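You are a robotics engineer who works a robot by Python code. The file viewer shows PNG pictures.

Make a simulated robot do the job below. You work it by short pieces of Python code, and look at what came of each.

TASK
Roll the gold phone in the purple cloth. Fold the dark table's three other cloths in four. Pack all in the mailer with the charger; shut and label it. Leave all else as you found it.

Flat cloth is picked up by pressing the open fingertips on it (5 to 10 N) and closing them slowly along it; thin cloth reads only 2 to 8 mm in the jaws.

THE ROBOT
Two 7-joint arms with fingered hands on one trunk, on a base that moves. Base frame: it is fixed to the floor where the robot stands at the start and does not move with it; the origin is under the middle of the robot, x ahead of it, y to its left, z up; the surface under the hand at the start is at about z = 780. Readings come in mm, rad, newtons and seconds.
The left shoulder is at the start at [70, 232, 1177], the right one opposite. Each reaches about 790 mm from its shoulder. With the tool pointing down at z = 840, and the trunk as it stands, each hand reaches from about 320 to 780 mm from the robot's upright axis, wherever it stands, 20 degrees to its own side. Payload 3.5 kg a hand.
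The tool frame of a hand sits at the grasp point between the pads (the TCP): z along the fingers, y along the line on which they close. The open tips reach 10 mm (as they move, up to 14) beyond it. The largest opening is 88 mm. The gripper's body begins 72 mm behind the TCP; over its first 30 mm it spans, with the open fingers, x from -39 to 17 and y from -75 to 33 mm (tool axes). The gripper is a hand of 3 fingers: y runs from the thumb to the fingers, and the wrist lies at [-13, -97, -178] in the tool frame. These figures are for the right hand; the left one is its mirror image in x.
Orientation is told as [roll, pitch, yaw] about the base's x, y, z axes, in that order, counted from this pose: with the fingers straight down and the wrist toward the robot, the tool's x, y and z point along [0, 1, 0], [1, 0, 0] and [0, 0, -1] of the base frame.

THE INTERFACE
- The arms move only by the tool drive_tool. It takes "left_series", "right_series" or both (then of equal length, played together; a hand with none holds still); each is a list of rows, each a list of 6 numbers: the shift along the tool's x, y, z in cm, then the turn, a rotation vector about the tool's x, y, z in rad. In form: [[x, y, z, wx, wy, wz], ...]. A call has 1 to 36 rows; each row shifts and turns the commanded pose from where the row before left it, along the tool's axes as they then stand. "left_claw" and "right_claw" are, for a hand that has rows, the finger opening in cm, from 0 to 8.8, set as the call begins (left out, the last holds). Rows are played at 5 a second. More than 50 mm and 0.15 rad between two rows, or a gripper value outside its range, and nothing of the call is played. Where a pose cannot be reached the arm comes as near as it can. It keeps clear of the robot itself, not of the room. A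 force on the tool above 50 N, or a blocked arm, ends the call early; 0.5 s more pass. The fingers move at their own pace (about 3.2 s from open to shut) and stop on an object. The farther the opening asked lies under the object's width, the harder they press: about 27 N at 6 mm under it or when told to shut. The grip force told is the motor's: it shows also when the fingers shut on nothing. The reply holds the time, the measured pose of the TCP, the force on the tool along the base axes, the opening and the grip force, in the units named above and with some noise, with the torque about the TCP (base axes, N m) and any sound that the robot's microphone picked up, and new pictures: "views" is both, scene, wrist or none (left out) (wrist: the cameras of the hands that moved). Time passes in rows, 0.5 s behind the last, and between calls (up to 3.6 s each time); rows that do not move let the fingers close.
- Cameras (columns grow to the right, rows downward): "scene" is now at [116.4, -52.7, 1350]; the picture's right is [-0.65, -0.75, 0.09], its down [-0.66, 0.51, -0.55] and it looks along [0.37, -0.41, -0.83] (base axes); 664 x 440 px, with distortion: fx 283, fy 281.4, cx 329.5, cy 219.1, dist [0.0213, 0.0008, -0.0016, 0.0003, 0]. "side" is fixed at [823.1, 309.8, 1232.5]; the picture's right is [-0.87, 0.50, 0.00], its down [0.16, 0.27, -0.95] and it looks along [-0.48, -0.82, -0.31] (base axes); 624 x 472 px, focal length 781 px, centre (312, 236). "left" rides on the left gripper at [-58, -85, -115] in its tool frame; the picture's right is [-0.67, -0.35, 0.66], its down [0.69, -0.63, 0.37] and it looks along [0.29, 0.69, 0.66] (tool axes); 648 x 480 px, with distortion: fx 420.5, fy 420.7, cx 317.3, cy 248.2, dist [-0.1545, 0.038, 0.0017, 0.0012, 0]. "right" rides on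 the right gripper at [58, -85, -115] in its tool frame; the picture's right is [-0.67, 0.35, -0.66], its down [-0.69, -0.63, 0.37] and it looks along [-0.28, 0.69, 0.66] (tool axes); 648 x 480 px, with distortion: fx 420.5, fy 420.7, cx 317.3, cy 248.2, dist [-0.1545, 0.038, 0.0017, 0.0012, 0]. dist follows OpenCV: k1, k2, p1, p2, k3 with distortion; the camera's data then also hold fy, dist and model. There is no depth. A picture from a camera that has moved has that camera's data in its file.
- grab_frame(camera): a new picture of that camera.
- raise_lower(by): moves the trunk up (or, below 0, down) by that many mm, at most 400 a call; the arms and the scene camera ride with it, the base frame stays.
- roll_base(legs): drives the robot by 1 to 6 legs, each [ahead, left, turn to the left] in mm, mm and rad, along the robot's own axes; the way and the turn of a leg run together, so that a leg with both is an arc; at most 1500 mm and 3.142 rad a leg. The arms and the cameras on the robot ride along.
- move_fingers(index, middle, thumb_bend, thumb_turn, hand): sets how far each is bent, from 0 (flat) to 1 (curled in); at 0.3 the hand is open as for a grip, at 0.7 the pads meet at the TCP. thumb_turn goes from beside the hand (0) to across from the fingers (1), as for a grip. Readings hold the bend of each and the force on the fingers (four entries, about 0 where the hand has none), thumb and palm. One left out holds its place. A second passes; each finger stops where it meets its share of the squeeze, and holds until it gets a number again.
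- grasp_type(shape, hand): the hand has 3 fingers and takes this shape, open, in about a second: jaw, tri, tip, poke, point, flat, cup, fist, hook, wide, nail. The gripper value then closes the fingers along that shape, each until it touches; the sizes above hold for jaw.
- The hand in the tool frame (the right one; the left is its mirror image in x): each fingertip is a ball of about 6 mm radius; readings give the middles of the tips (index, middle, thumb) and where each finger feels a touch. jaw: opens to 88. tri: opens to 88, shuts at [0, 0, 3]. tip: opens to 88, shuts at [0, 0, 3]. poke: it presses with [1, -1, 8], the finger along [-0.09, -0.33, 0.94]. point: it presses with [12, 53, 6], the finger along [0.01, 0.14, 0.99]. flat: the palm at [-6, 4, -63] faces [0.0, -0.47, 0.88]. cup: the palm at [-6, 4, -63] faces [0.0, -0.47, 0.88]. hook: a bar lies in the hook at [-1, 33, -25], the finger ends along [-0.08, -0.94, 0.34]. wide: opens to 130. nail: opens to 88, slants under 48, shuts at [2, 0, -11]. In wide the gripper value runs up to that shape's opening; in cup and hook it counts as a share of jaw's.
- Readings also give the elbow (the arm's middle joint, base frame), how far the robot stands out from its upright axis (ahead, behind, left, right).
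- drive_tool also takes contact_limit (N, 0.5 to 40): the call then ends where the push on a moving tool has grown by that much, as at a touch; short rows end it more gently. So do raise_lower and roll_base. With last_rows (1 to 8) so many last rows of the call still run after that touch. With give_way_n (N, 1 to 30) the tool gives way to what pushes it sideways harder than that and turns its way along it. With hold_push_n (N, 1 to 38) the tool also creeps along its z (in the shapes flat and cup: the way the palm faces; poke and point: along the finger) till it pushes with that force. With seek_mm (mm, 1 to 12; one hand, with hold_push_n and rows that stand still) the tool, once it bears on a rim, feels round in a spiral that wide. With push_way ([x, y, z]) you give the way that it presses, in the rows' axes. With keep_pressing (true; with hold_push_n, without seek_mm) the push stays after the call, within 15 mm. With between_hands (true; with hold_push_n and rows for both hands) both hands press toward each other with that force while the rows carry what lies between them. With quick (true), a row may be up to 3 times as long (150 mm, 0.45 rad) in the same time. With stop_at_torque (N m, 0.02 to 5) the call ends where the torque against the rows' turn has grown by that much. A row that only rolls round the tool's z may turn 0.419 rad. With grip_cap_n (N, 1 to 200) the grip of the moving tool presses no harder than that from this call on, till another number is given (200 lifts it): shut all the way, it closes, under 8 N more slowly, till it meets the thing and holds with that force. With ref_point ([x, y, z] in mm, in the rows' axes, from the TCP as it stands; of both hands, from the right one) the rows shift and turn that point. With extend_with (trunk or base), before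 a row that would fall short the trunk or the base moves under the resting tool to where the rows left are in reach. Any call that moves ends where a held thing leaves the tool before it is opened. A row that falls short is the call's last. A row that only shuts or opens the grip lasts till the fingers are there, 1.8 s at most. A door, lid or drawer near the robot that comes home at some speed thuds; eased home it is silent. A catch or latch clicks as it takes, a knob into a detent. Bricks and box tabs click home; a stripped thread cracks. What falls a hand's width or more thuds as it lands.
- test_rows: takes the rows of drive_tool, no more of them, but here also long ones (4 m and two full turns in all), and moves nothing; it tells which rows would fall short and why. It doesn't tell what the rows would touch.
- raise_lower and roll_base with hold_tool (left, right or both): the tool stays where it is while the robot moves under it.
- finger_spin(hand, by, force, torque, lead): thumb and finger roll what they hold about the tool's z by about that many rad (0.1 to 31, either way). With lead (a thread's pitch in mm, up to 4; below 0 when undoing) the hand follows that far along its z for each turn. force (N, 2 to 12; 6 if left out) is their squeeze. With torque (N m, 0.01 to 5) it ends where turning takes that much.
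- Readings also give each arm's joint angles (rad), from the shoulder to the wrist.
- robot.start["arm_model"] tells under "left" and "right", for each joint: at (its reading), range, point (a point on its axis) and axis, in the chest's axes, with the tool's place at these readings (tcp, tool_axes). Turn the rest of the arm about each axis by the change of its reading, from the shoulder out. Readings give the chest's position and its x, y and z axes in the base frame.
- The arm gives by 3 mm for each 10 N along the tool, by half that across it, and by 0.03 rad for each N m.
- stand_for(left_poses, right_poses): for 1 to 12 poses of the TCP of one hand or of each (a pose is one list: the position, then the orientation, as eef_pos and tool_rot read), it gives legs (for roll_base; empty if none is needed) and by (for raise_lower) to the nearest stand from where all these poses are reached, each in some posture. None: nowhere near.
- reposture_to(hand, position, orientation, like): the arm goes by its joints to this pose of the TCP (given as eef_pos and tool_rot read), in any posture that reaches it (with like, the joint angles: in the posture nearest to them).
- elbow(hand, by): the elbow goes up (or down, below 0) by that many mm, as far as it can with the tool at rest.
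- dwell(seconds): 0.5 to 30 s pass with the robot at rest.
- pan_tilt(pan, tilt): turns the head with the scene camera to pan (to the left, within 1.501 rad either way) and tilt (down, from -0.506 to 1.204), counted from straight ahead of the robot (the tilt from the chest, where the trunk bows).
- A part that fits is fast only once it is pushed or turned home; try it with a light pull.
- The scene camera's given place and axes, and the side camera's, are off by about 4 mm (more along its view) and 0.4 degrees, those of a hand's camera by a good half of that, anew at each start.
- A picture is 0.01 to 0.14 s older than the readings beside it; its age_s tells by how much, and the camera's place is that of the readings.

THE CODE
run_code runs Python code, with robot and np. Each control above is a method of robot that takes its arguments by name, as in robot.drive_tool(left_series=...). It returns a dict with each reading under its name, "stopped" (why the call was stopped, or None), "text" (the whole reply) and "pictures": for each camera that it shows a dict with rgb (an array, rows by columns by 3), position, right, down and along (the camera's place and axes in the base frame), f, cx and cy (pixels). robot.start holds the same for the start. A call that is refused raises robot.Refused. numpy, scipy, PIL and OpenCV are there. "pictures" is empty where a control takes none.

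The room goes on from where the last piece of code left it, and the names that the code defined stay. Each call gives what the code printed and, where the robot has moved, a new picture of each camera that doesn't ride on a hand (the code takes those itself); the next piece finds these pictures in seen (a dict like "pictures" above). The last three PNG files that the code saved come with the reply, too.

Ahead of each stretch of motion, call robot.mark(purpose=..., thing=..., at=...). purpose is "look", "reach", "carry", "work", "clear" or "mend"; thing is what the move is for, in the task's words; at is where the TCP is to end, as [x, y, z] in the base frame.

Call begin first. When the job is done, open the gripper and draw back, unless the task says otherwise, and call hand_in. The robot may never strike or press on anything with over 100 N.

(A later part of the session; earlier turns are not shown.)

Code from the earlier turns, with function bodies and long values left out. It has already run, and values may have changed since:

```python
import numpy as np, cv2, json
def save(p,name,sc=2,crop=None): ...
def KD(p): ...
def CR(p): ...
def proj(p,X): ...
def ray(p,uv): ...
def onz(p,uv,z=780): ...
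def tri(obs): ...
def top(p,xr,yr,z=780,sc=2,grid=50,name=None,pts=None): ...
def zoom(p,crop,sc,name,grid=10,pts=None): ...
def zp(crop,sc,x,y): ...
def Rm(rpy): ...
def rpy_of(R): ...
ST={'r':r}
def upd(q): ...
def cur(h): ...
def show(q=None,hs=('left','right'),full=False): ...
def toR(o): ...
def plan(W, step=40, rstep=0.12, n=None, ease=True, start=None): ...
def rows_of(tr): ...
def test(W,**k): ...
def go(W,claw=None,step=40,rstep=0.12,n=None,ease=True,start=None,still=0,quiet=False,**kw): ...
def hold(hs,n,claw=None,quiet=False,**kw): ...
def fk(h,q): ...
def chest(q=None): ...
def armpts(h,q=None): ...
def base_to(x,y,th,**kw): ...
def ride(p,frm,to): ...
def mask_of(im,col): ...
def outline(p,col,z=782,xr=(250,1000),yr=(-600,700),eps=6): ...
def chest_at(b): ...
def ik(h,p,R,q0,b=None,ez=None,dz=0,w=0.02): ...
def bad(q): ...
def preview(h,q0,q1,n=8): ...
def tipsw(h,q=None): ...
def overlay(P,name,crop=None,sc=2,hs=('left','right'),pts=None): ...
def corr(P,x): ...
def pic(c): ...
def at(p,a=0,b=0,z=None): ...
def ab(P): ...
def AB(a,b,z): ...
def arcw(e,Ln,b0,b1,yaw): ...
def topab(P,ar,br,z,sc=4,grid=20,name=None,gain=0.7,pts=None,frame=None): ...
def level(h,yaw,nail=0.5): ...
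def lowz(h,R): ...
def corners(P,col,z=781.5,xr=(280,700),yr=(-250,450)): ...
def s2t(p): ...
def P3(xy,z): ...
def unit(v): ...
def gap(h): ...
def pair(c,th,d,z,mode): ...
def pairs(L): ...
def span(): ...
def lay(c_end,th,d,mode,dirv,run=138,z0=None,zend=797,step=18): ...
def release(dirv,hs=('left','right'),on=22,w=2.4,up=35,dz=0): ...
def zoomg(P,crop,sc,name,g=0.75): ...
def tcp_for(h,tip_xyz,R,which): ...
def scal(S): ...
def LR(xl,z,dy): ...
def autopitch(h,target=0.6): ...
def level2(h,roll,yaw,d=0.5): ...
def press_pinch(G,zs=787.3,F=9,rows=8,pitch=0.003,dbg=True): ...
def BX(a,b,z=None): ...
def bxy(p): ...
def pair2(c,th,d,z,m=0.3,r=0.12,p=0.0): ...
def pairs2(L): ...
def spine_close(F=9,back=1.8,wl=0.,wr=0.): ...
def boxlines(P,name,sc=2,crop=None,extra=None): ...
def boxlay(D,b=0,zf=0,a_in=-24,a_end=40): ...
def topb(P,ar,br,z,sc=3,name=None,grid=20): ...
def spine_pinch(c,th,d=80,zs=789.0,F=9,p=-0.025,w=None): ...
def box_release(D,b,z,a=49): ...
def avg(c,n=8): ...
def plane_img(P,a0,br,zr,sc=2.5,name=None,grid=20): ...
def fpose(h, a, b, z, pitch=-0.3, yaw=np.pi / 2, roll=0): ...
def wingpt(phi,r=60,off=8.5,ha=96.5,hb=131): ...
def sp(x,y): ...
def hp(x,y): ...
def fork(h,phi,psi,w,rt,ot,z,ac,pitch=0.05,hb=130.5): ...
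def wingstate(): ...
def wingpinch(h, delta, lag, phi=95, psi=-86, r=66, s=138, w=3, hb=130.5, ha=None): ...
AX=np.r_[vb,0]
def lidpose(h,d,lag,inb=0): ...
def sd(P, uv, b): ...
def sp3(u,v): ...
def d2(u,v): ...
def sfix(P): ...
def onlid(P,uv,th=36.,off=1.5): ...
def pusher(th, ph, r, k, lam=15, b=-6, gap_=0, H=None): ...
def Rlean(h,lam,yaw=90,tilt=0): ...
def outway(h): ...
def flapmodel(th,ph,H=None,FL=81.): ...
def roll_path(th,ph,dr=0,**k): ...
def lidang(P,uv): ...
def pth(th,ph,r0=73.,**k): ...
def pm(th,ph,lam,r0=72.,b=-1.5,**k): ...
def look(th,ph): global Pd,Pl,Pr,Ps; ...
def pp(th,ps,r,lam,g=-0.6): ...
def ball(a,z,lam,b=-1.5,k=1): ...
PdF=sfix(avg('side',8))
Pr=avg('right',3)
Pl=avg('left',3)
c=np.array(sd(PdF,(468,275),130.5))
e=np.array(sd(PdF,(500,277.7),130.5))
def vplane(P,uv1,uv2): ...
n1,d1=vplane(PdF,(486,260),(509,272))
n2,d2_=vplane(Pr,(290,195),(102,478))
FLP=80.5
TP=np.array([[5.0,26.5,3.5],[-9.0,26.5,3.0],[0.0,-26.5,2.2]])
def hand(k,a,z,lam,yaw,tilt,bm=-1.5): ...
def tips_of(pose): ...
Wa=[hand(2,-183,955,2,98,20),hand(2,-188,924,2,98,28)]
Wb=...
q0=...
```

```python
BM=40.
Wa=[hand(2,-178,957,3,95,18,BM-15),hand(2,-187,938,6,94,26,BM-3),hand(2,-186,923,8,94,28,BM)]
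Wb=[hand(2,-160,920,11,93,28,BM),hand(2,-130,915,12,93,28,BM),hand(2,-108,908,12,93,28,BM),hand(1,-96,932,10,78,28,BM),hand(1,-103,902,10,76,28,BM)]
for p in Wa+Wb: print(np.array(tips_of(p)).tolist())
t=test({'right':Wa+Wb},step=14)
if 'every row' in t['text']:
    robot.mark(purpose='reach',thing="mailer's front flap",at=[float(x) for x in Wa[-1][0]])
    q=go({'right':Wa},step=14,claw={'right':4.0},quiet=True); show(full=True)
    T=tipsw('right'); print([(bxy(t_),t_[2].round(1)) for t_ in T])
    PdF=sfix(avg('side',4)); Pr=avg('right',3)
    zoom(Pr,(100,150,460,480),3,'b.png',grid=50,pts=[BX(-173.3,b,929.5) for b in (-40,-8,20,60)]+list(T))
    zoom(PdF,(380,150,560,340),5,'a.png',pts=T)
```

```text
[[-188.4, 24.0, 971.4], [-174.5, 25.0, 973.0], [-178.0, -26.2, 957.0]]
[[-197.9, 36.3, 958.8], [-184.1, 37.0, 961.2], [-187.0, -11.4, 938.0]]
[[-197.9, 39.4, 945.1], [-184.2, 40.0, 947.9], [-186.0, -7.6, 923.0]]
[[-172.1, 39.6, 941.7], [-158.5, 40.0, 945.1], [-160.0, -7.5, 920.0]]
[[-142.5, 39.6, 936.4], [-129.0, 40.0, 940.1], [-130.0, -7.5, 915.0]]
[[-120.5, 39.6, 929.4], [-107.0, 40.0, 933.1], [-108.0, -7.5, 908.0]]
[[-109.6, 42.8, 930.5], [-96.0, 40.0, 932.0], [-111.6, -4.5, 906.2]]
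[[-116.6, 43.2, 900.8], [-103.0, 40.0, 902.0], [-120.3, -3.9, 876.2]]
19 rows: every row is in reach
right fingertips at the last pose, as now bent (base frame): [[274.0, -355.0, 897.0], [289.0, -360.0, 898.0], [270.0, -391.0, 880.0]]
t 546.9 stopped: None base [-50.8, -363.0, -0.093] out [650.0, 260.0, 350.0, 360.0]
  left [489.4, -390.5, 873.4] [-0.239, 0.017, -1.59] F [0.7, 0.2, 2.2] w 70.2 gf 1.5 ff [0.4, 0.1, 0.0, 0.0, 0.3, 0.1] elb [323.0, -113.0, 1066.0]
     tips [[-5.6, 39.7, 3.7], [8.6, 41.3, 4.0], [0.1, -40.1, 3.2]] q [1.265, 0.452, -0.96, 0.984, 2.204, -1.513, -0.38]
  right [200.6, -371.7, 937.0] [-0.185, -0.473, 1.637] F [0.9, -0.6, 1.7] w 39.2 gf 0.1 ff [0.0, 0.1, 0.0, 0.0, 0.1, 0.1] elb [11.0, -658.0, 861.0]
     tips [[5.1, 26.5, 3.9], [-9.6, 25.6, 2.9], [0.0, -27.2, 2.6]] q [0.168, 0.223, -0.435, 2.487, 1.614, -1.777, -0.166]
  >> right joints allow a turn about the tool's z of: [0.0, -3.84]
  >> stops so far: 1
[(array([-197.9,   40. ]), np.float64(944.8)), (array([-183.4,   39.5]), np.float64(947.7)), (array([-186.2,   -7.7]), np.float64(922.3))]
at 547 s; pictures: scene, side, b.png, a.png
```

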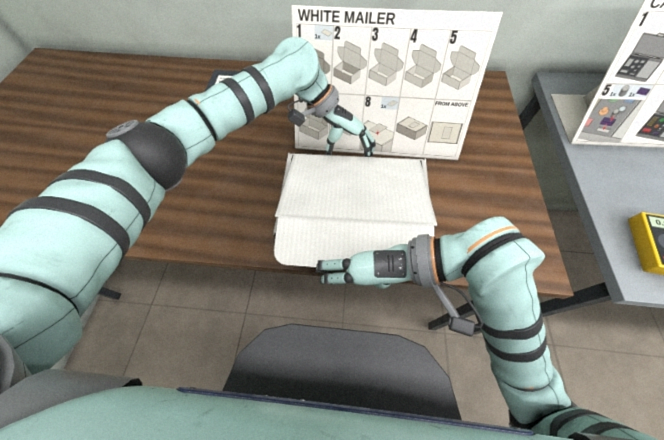

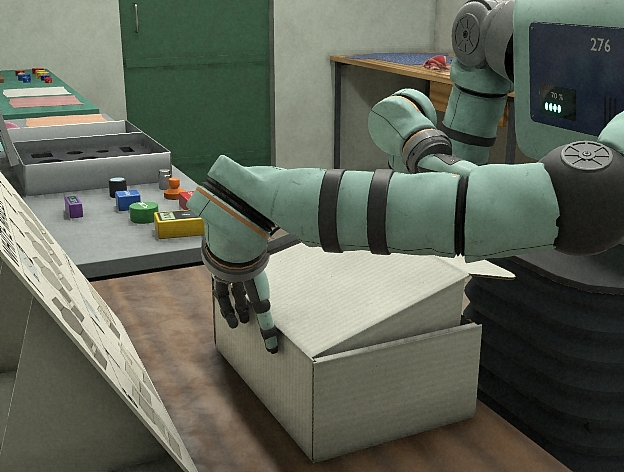

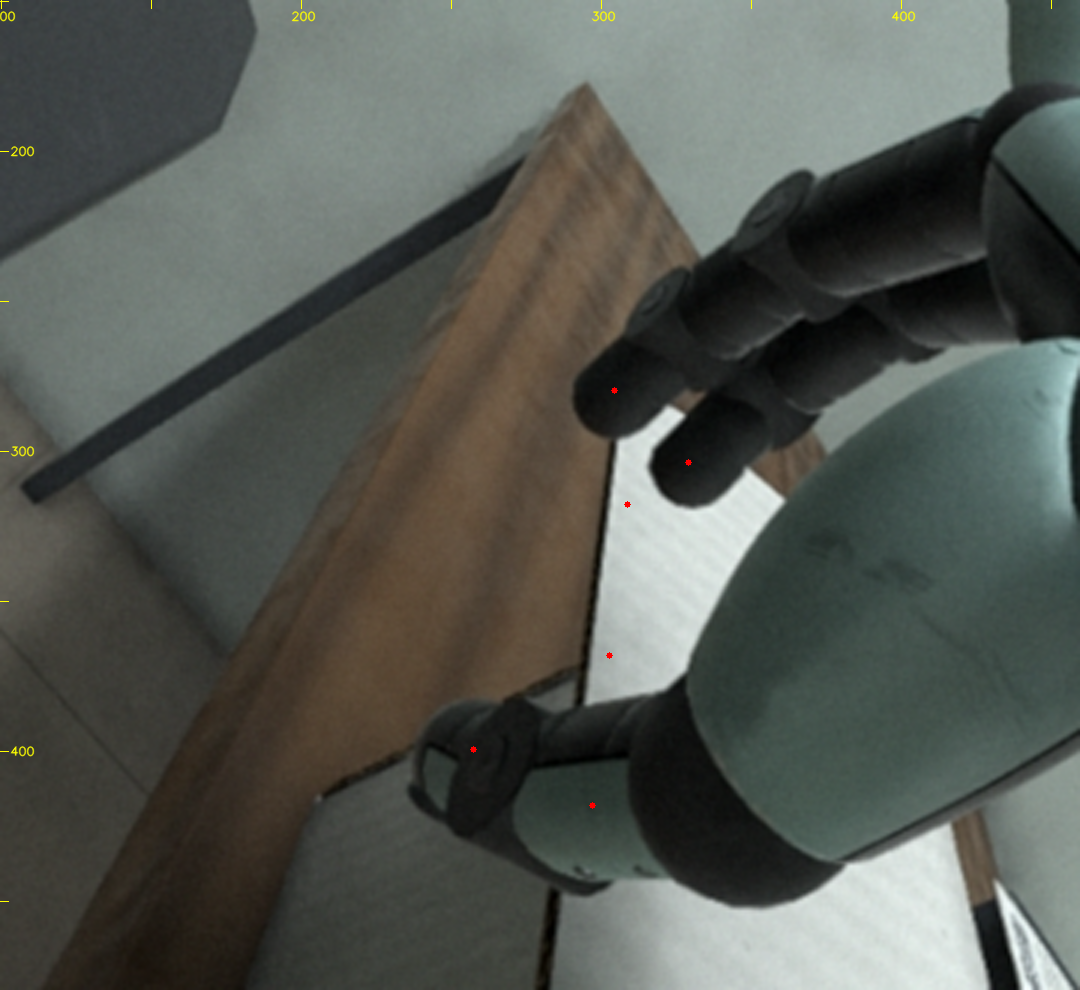

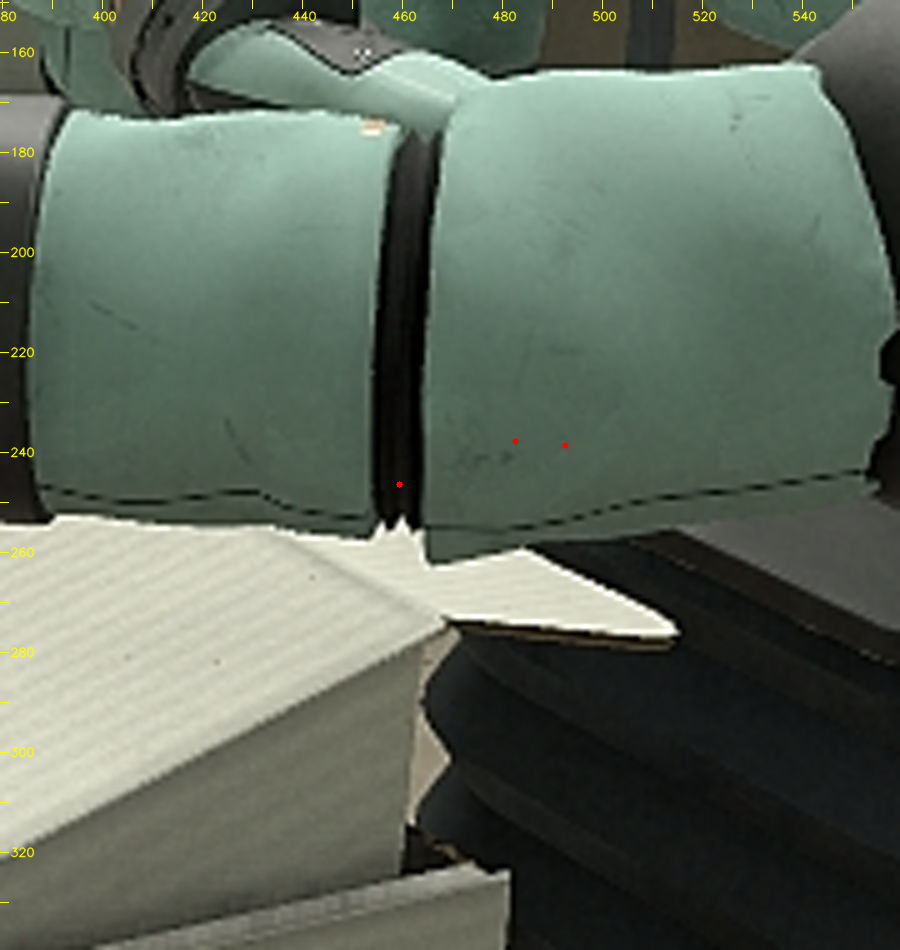

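```python
Wb=[hand(2,-172,922,10,94,28,BM),hand(2,-155,920,11,93,28,BM),hand(2,-136,916,12,93,28,BM),hand(2,-118,911,12,93,28,BM)]
robot.mark(purpose='work',thing="mailer's front flap",at=[float(x) for x in Wb[-1][0]])
q=go({'right':Wb},step=6,quiet=True,contact_limit=14); show(full=True); print(q.get('right_touch'),q.get('left_touch'))
T=tipsw('right'); print([(bxy(t_),t_[2].round(1)) for t_ in T])
look(30,90)
```

```text
t 550.3 stopped: None base [-50.8, -363.0, -0.093] out [650.0, 260.0, 350.0, 360.0]
  left [490.2, -390.5, 873.6] [-0.239, 0.017, -1.588] F [3.8, 0.7, 2.8] w 70.0 gf 0.8 ff [2.5, 0.0, 0.1, 0.0, 1.4, 0.0] elb [323.0, -113.0, 1066.0]
     tips [[-4.0, 39.9, 3.5], [8.6, 41.3, 4.0], [1.8, -40.1, 3.0]] q [1.267, 0.452, -0.96, 0.984, 2.203, -1.513, -0.379]
  right [268.1, -377.4, 925.4] [-0.263, -0.462, 1.66] F [-4.4, 1.8, 0.1] w 39.2 gf 0.1 ff [0.0, 0.1, 0.0, 0.1, 3.0, 0.0] elb [51.0, -669.0, 870.0]
     tips [[5.1, 26.5, 3.9], [-9.6, 25.6, 2.9], [-0.7, -26.8, 4.1]] q [0.295, 0.253, -0.379, 2.29, 1.628, -1.658, -0.342]
  >> right joints allow a turn about the tool's z of: [0.873, -4.014]
  >> stops so far: 1
[None, None, [-5.2, -27.8, -1.7]] [[-7.7, 39.4, 5.5], None, [-3.9, -41.2, 3.6]]
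[(array([-130.4,   39.6]), np.float64(932.7)), (array([-116.2,   39. ]), np.float64(936.5)), (array([-116.8,   -7.1]), np.float64(910.1))]
at 550 s; pictures: scene, side, a.png, b.png
```

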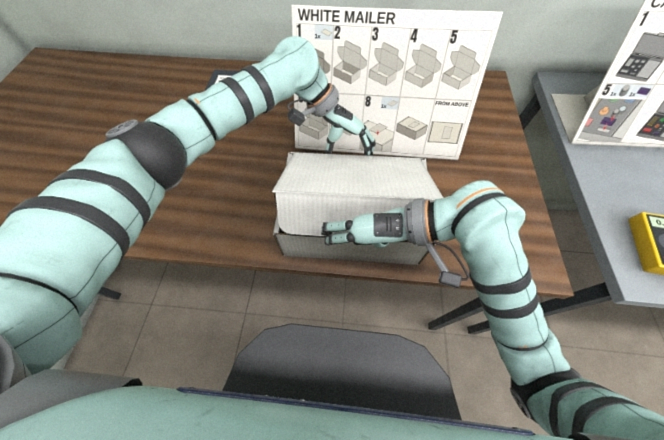

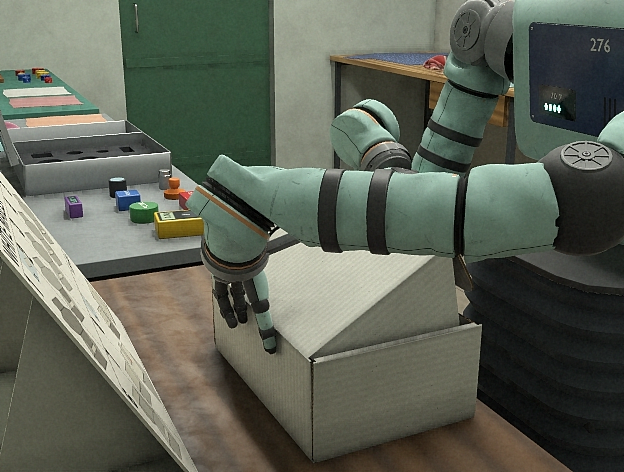

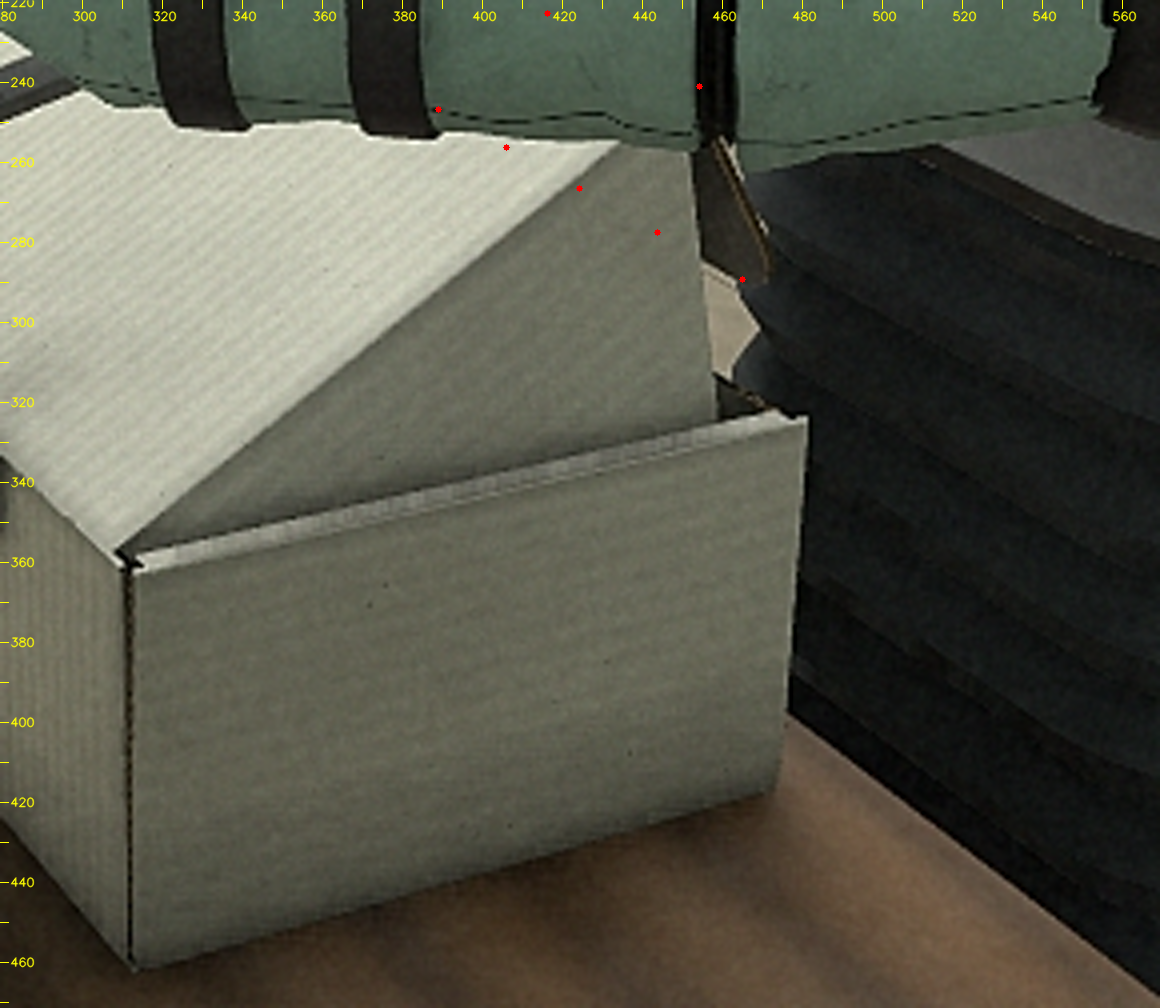

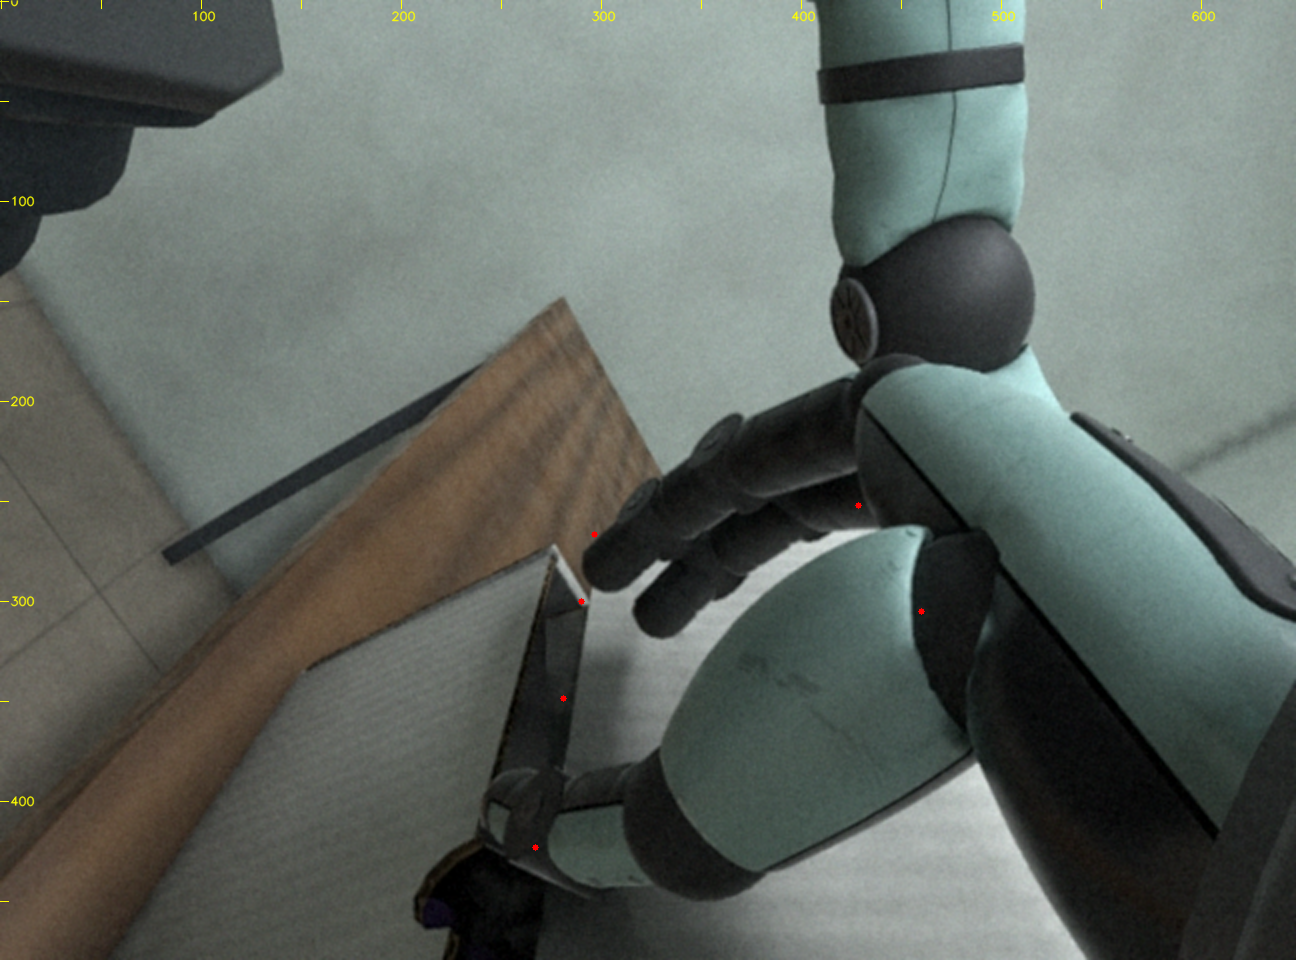

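```python
PdF=sfix(avg('side',8)); Pr=avg('right',4)
zoomg(PdF,(440,245,500,335),12,'a.png',g=0.6)
zoomg(Pr,(190,260,350,480),5,'b.png',g=0.7)
print(lidang(PdF,(434,255)), sd(PdF,(459,256),130.5), sd(PdF,(470,281),130.5), sd(PdF,(481,324),143), sd(PdF,(311.5,362),143))
```

```text
(np.float64(30.8), np.float64(-51.0), np.float64(975.3)) (np.float64(-82.5), np.float64(969.2)) (np.float64(-98.5), np.float64(939.2)) (np.float64(-106.9), np.float64(893.9)) (np.float64(90.1), np.float64(893.2))
at 550 s; pictures: a.png, b.png
```

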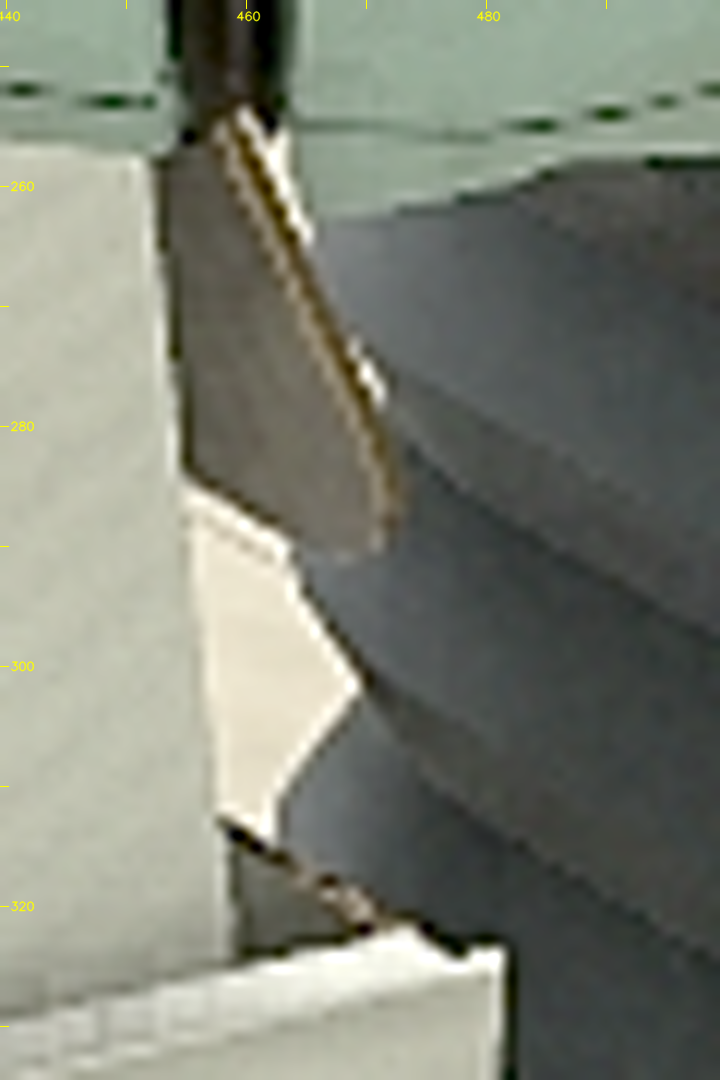

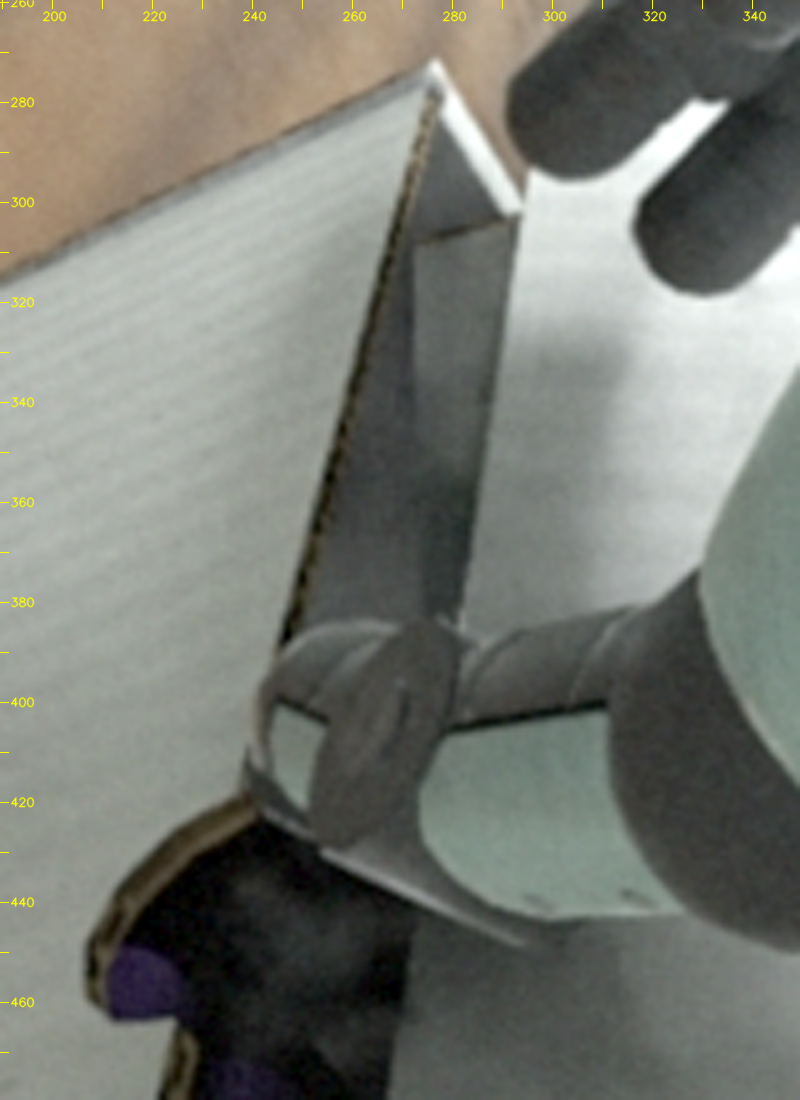

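```python
def edge(pd,pr,bs=(0,40,100)):
    n1,d1=vplane(PdF,*pd); n2,d2_=vplane(Pr,*pr)
    return [tuple(np.r_[bxy(X)[0],X[2].round(1)]) for X in [np.linalg.solve(np.array([n1,n2,AX]),[d1,d2_,BX(0,b,0)@AX]) for b in bs]]
print('tip',np.array(edge([(455,284),(463,289)],[(294,303),(267,478)])).tolist())
print('rim',np.array(edge([(458,312.5),(472,321.5)],[(275,280),(247,386)])).tolist())
print('rim on z',[bxy(x) for x in onz(Pr,[(275,280),(247,386),(224,470)],892)])
q=ST['r']; p,R=cur('right'); X=p+R@np.array(q['right_touch'][2]); print('thumb touch',bxy(X),X[2])
```

```text
tip [[-116.5, 918.8], [-115.6, 917.8], [-114.2, 916.3]]
rim [[-106.6, 893.7], [-106.4, 893.0], [-106.1, 891.9]]
rim on z [array([-106.5,  125.3]), array([-105.1,   23.1]), array([-105.2,  -20.4])]
thumb touch [-113.4  -10.5] 915.6880566982327
at 550 s; pictures: none, as the robot has not moved
```

```python
H2=np.array([88.5,890.5]); LL=190.3
TP=np.array([[5.1,26.5,3.9],[-9.6,25.6,2.9],[-0.3,-27.,3.2]])
def face(th,ph,r,lam,yaw,off=6.5):
    t=np.radians(th); ps=np.radians(th-ph); C=H2+LL*np.array([-np.cos(t),np.sin(t)])
    c=C+r*np.array([-np.cos(ps),np.sin(ps)])+off*np.array([np.sin(ps),np.cos(ps)])
    return hand(1,c[0],c[1],lam,yaw,28,39.5)
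Wc=[hand(2,-109,907,12,91.5,28,39.5),face(30.6,102,61.5,12.5,88),face(30.4,106,61,14,82),face(30,108.5,61,15,75)]
Wd=[face(26,108.5,60.5,15,75),face(21.7,108,60,15,75)]
for p in Wc+Wd: print(np.array(tips_of(p)).tolist())
t=test({'right':Wc+Wd},step=5,rstep=0.05)
if 'every row' in t['text']:
    robot.mark(purpose='work',thing="mailer's front flap",at=[float(x) for x in Wd[-1][0]])
    q=go({'right':Wc},step=5,rstep=0.05,quiet=True,contact_limit=14); show(full=True); print(q.get('right_touch'),q.get('left_touch'))
    T=tipsw('right'); print([(bxy(t_),t_[2].round(1)) for t_ in T])
    look(30,108.5)
```

```text
[[-120.7, 40.4, 929.5], [-106.5, 39.5, 933.2], [-109.0, -7.0, 907.0]]
[[-115.3, 41.2, 927.8], [-101.1, 39.5, 931.2], [-106.6, -6.5, 904.5]]
[[-111.2, 42.6, 926.3], [-97.1, 39.5, 929.3], [-107.3, -5.2, 901.9]]
[[-108.7, 44.1, 924.8], [-94.8, 39.5, 927.2], [-110.7, -3.1, 899.1]]
[[-110.7, 44.1, 912.4], [-96.9, 39.5, 914.8], [-112.8, -3.1, 886.7]]
[[-112.5, 44.1, 899.1], [-98.7, 39.5, 901.4], [-114.5, -3.1, 873.4]]
16 rows: every row is in reach
right fingertips at the last pose, as now bent (base frame): [[280.0, -349.0, 899.0], [294.0, -354.0, 902.0], [275.0, -396.0, 874.0]]
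t 552.4 stopped: None base [-50.8, -363.0, -0.093] out [650.0, 260.0, 350.0, 360.0]
  left [489.9, -390.4, 873.7] [-0.239, 0.017, -1.588] F [3.0, 0.1, 3.0] w 70.0 gf 0.9 ff [1.8, 0.0, 0.0, 0.0, 1.1, 0.0] elb [323.0, -113.0, 1066.0]
     tips [[-4.0, 39.9, 3.5], [8.6, 41.3, 4.0], [1.8, -40.1, 3.0]] q [1.267, 0.452, -0.96, 0.984, 2.203, -1.513, -0.379]
  right [281.6, -374.8, 916.3] [-0.164, -0.527, 1.349] F [-4.5, -0.7, 1.5] w 38.8 gf 0.0 ff [0.1, 3.6, 0.0, 0.1, 0.0, 0.0] elb [21.0, -664.0, 863.0]
     tips [[5.1, 26.5, 3.9], [-8.5, 25.6, 3.4], [0.3, -26.8, 3.2]] q [0.199, 0.237, -0.417, 2.321, 1.346, -1.449, -0.241]
  >> right joints allow a turn about the tool's z of: [0.698, -5.76]
  >> stops so far: 1
[None, [-11.7, 25.2, 10.4], None] [[-8.1, 40.0, 5.2], None, [-5.4, -41.4, 4.1]]
[(array([-109.7,   43.8]), np.float64(925.6)), (array([-96.8,  39.8]), np.float64(927.5)), (array([-111.9,   -3.1]), np.float64(900.1))]
at 552 s; pictures: scene, side, a.png, b.png
```

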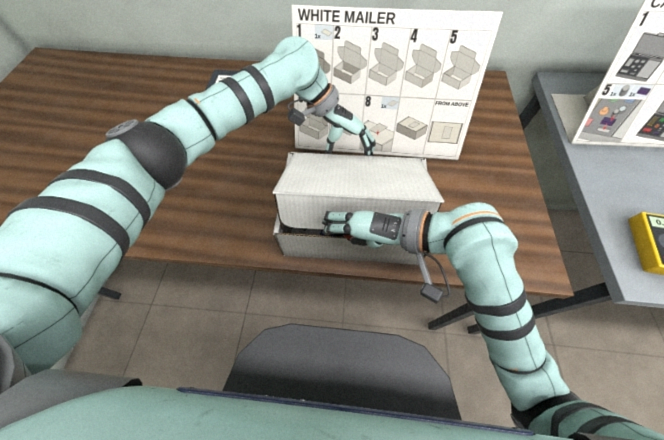

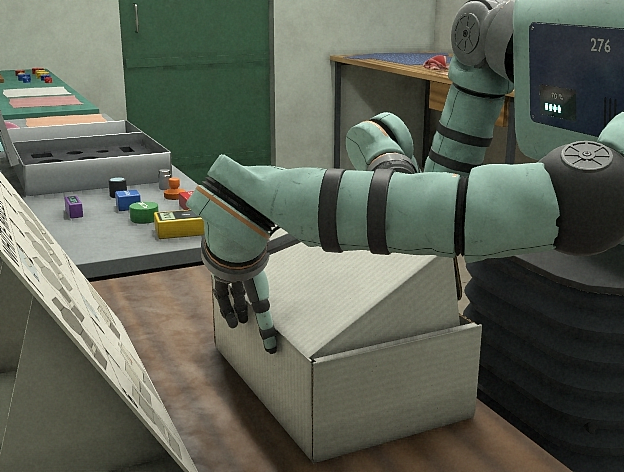

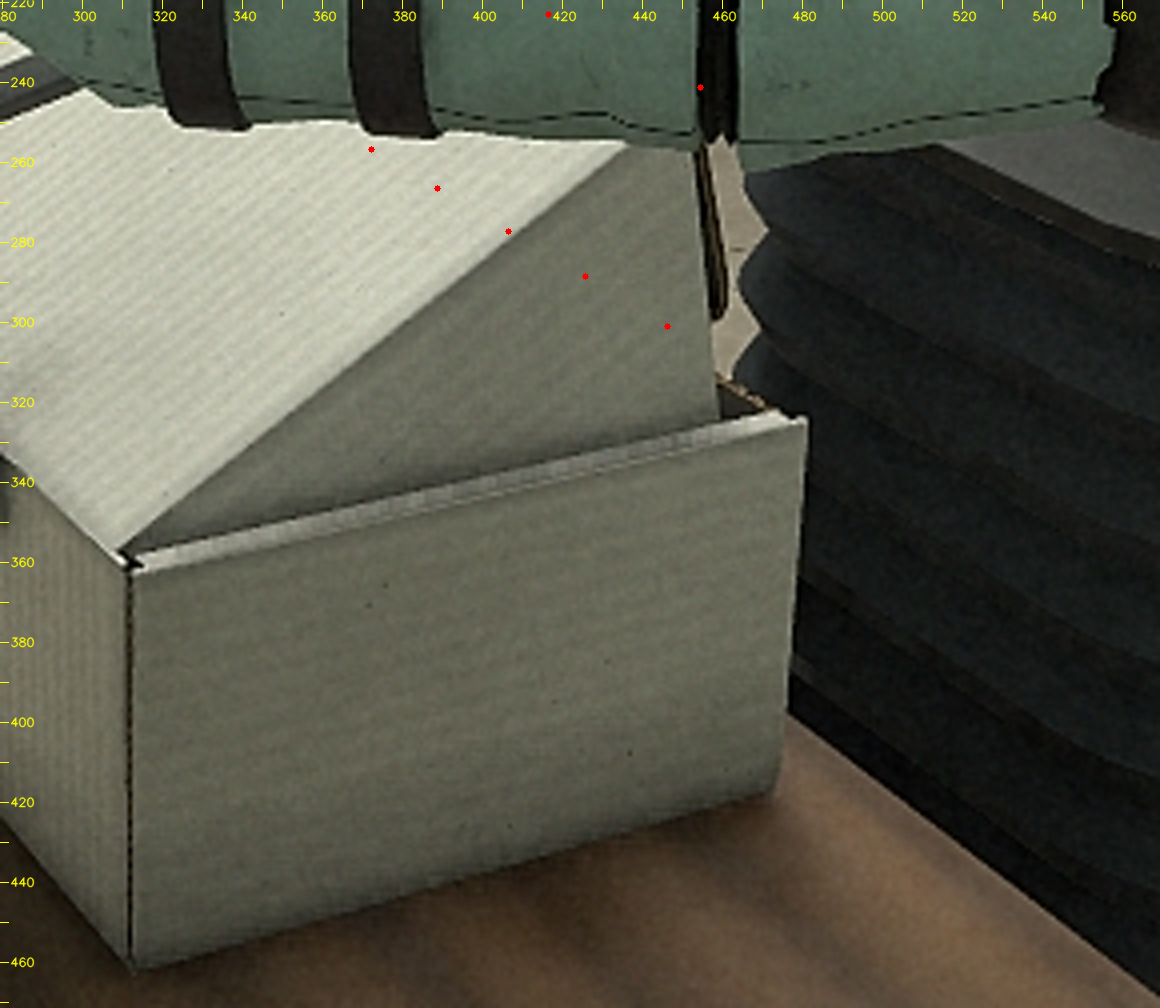

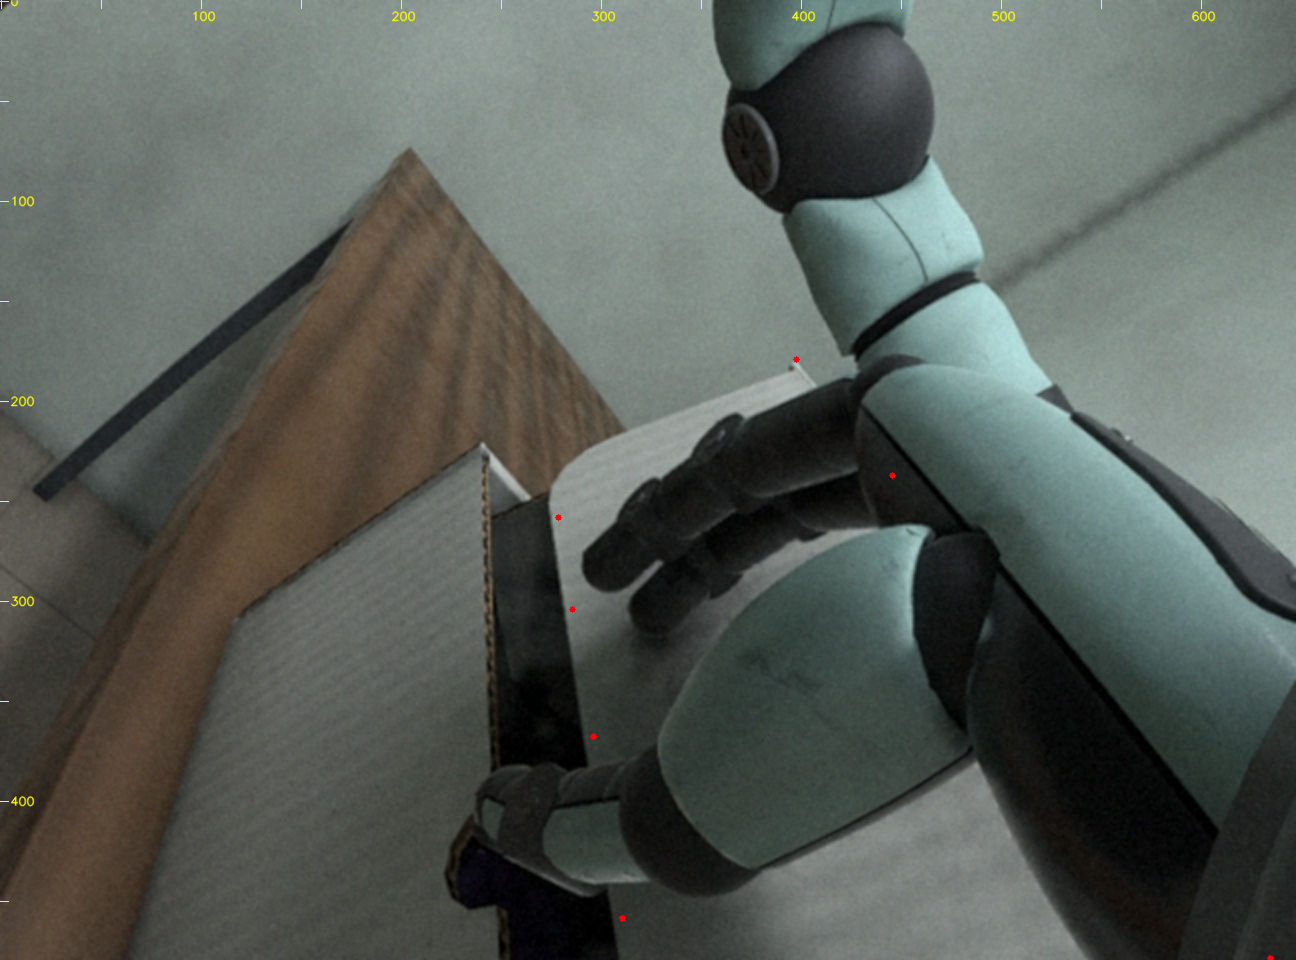

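```python
Wd=[face(26,108,60.5,15,75),face(21.7,107.5,60,15,75)]
q=go({'right':Wd},step=4.5,quiet=True,contact_limit=8); show(full=True); print(q.get('right_touch'),q.get('left_touch'))
T=tipsw('right'); print([(bxy(t_),t_[2].round(1)) for t_ in T])
look(21.7,107.5)
```

```text
t 554.5 stopped: None base [-50.8, -363.0, -0.093] out [650.0, 260.0, 350.0, 360.0]
  left [489.7, -390.4, 873.6] [-0.239, 0.017, -1.59] F [2.5, 0.3, 2.9] w 70.0 gf 0.1 ff [1.5, 0.1, 0.1, 0.0, 0.9, 0.1] elb [323.0, -113.0, 1066.0]
     tips [[-4.0, 39.9, 3.5], [8.6, 41.3, 4.0], [1.8, -40.1, 3.0]] q [1.267, 0.452, -0.96, 0.984, 2.204, -1.513, -0.379]
  right [278.7, -373.0, 889.5] [-0.152, -0.536, 1.337] F [-3.5, 1.2, 1.8] w 38.8 gf 0.1 ff [0.0, 3.5, 0.0, 0.1, 0.1, 0.1] elb [-1.0, -661.0, 860.0]
     tips [[5.1, 26.5, 3.9], [-8.1, 24.5, 3.2], [0.3, -26.8, 3.2]] q [0.131, 0.232, -0.433, 2.271, 1.325, -1.37, -0.36]
  >> right joints allow a turn about the tool's z of: [0.524, -4.189]
  >> stops so far: 1
[None, [-13.0, 23.9, 7.2], None] [[-8.5, 39.7, 3.8], None, [-4.5, -40.8, 4.4]]
[(array([-112.5,   45.3]), np.float64(899.1)), (array([-100.2,   40.2]), np.float64(900.3)), (array([-115.2,   -1.4]), np.float64(873.1))]
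at 555 s; pictures: scene, side, a.png, b.png
```

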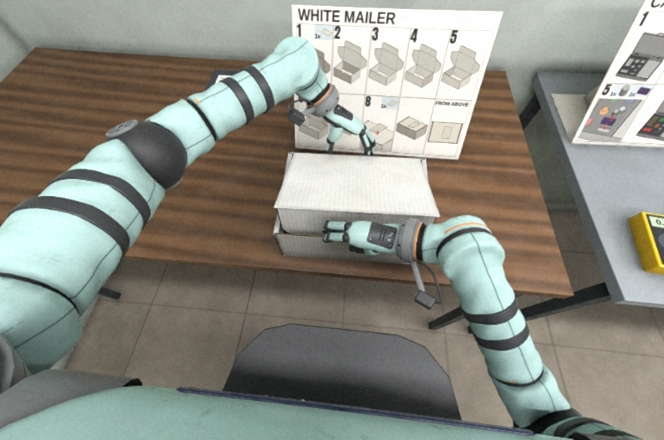

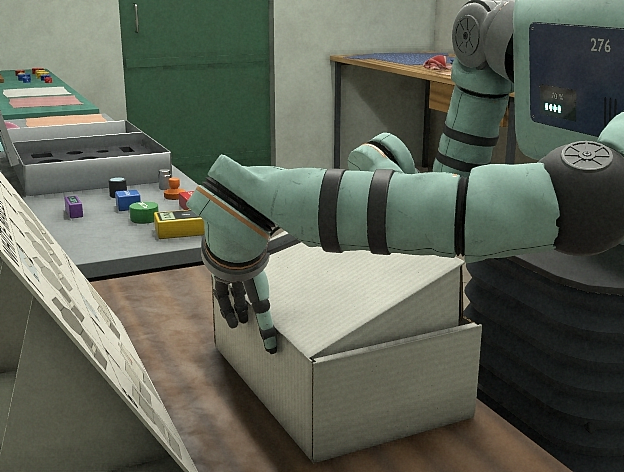

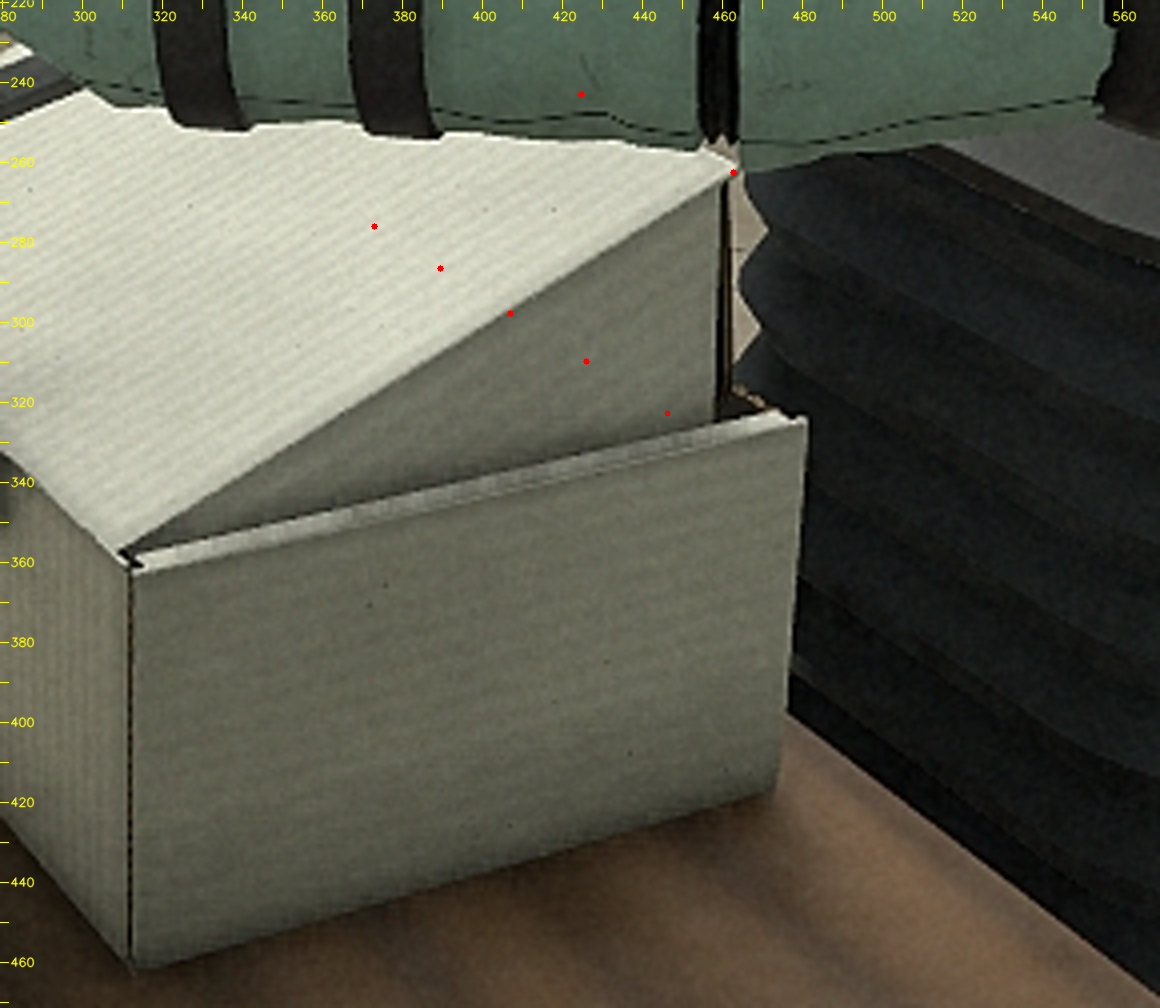

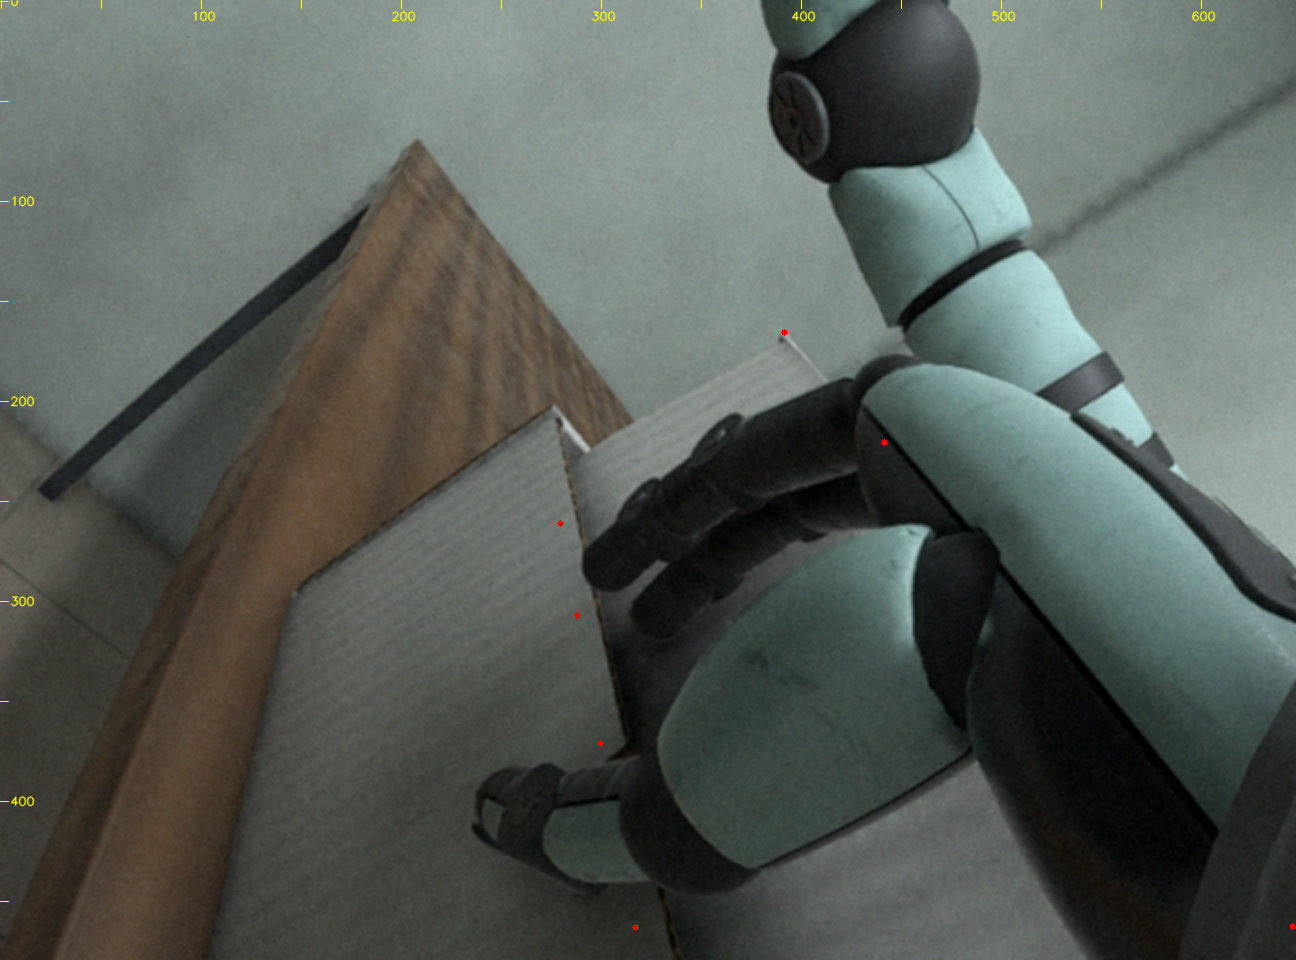

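```python
RP=Rlean('right',8,88,6)
W=[hand(1,-112,901,15,75,28,39.5),hand(1,-126,912,14,77,26,39.5),(BX(-124,12,962),Rlean('right',11,83,16)),(BX(-100,4,986),Rlean('right',9,87,9)),(BX(-76,0,974),RP)]
t=test({'right':W},step=16)
if 'every row' in t['text']:
    robot.mark(purpose='reach',thing="mailer's lid",at=[float(x) for x in W[-1][0]])
    q=go({'right':W},step=16,quiet=True); show(full=True)
    T=tipsw('right'); print([(bxy(t_),t_[2].round(1)) for t_ in T])
    look(21,101)
```

```text
12 rows: every row is in reach
right fingertips at the last pose, as now bent (base frame): [[312.0, -370.0, 971.0], [326.0, -373.0, 974.0], [312.0, -423.0, 967.0]]
t 557.4 stopped: None base [-50.8, -363.0, -0.093] out [650.0, 260.0, 360.0, 390.0]
  left [489.7, -390.5, 873.5] [-0.239, 0.017, -1.59] F [1.7, 1.1, 1.7] w 70.0 gf 0.7 ff [0.6, 0.0, 0.0, 0.0, 0.4, 0.1] elb [323.0, -112.0, 1066.0]
     tips [[-4.0, 39.9, 3.5], [8.6, 41.3, 4.0], [0.5, -40.6, 2.8]] q [1.265, 0.456, -0.96, 0.995, 2.203, -1.511, -0.375]
  right [313.5, -396.6, 973.3] [-0.133, -0.105, 1.473] F [-0.2, 0.6, 0.2] w 38.6 gf 0.1 ff [0.0, 0.0, 0.0, 0.0, 0.0, 0.0] elb [188.0, -703.0, 955.0]
     tips [[5.1, 26.5, 3.9], [-9.3, 25.9, 3.8], [0.3, -26.8, 3.2]] q [0.792, 0.433, -0.494, 2.222, 1.73, -1.92, 0.349]
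  >> right joints allow a turn about the tool's z of: [1.396, -4.538]
  >> stops so far: 1
[(array([-79.5,  25.9]), np.float64(971.6)), (array([-65.3,  24.8]), np.float64(973.5)), (array([-75.9, -27.4]), np.float64(967.3))]
at 557 s; pictures: scene, side, a.png, b.png
```

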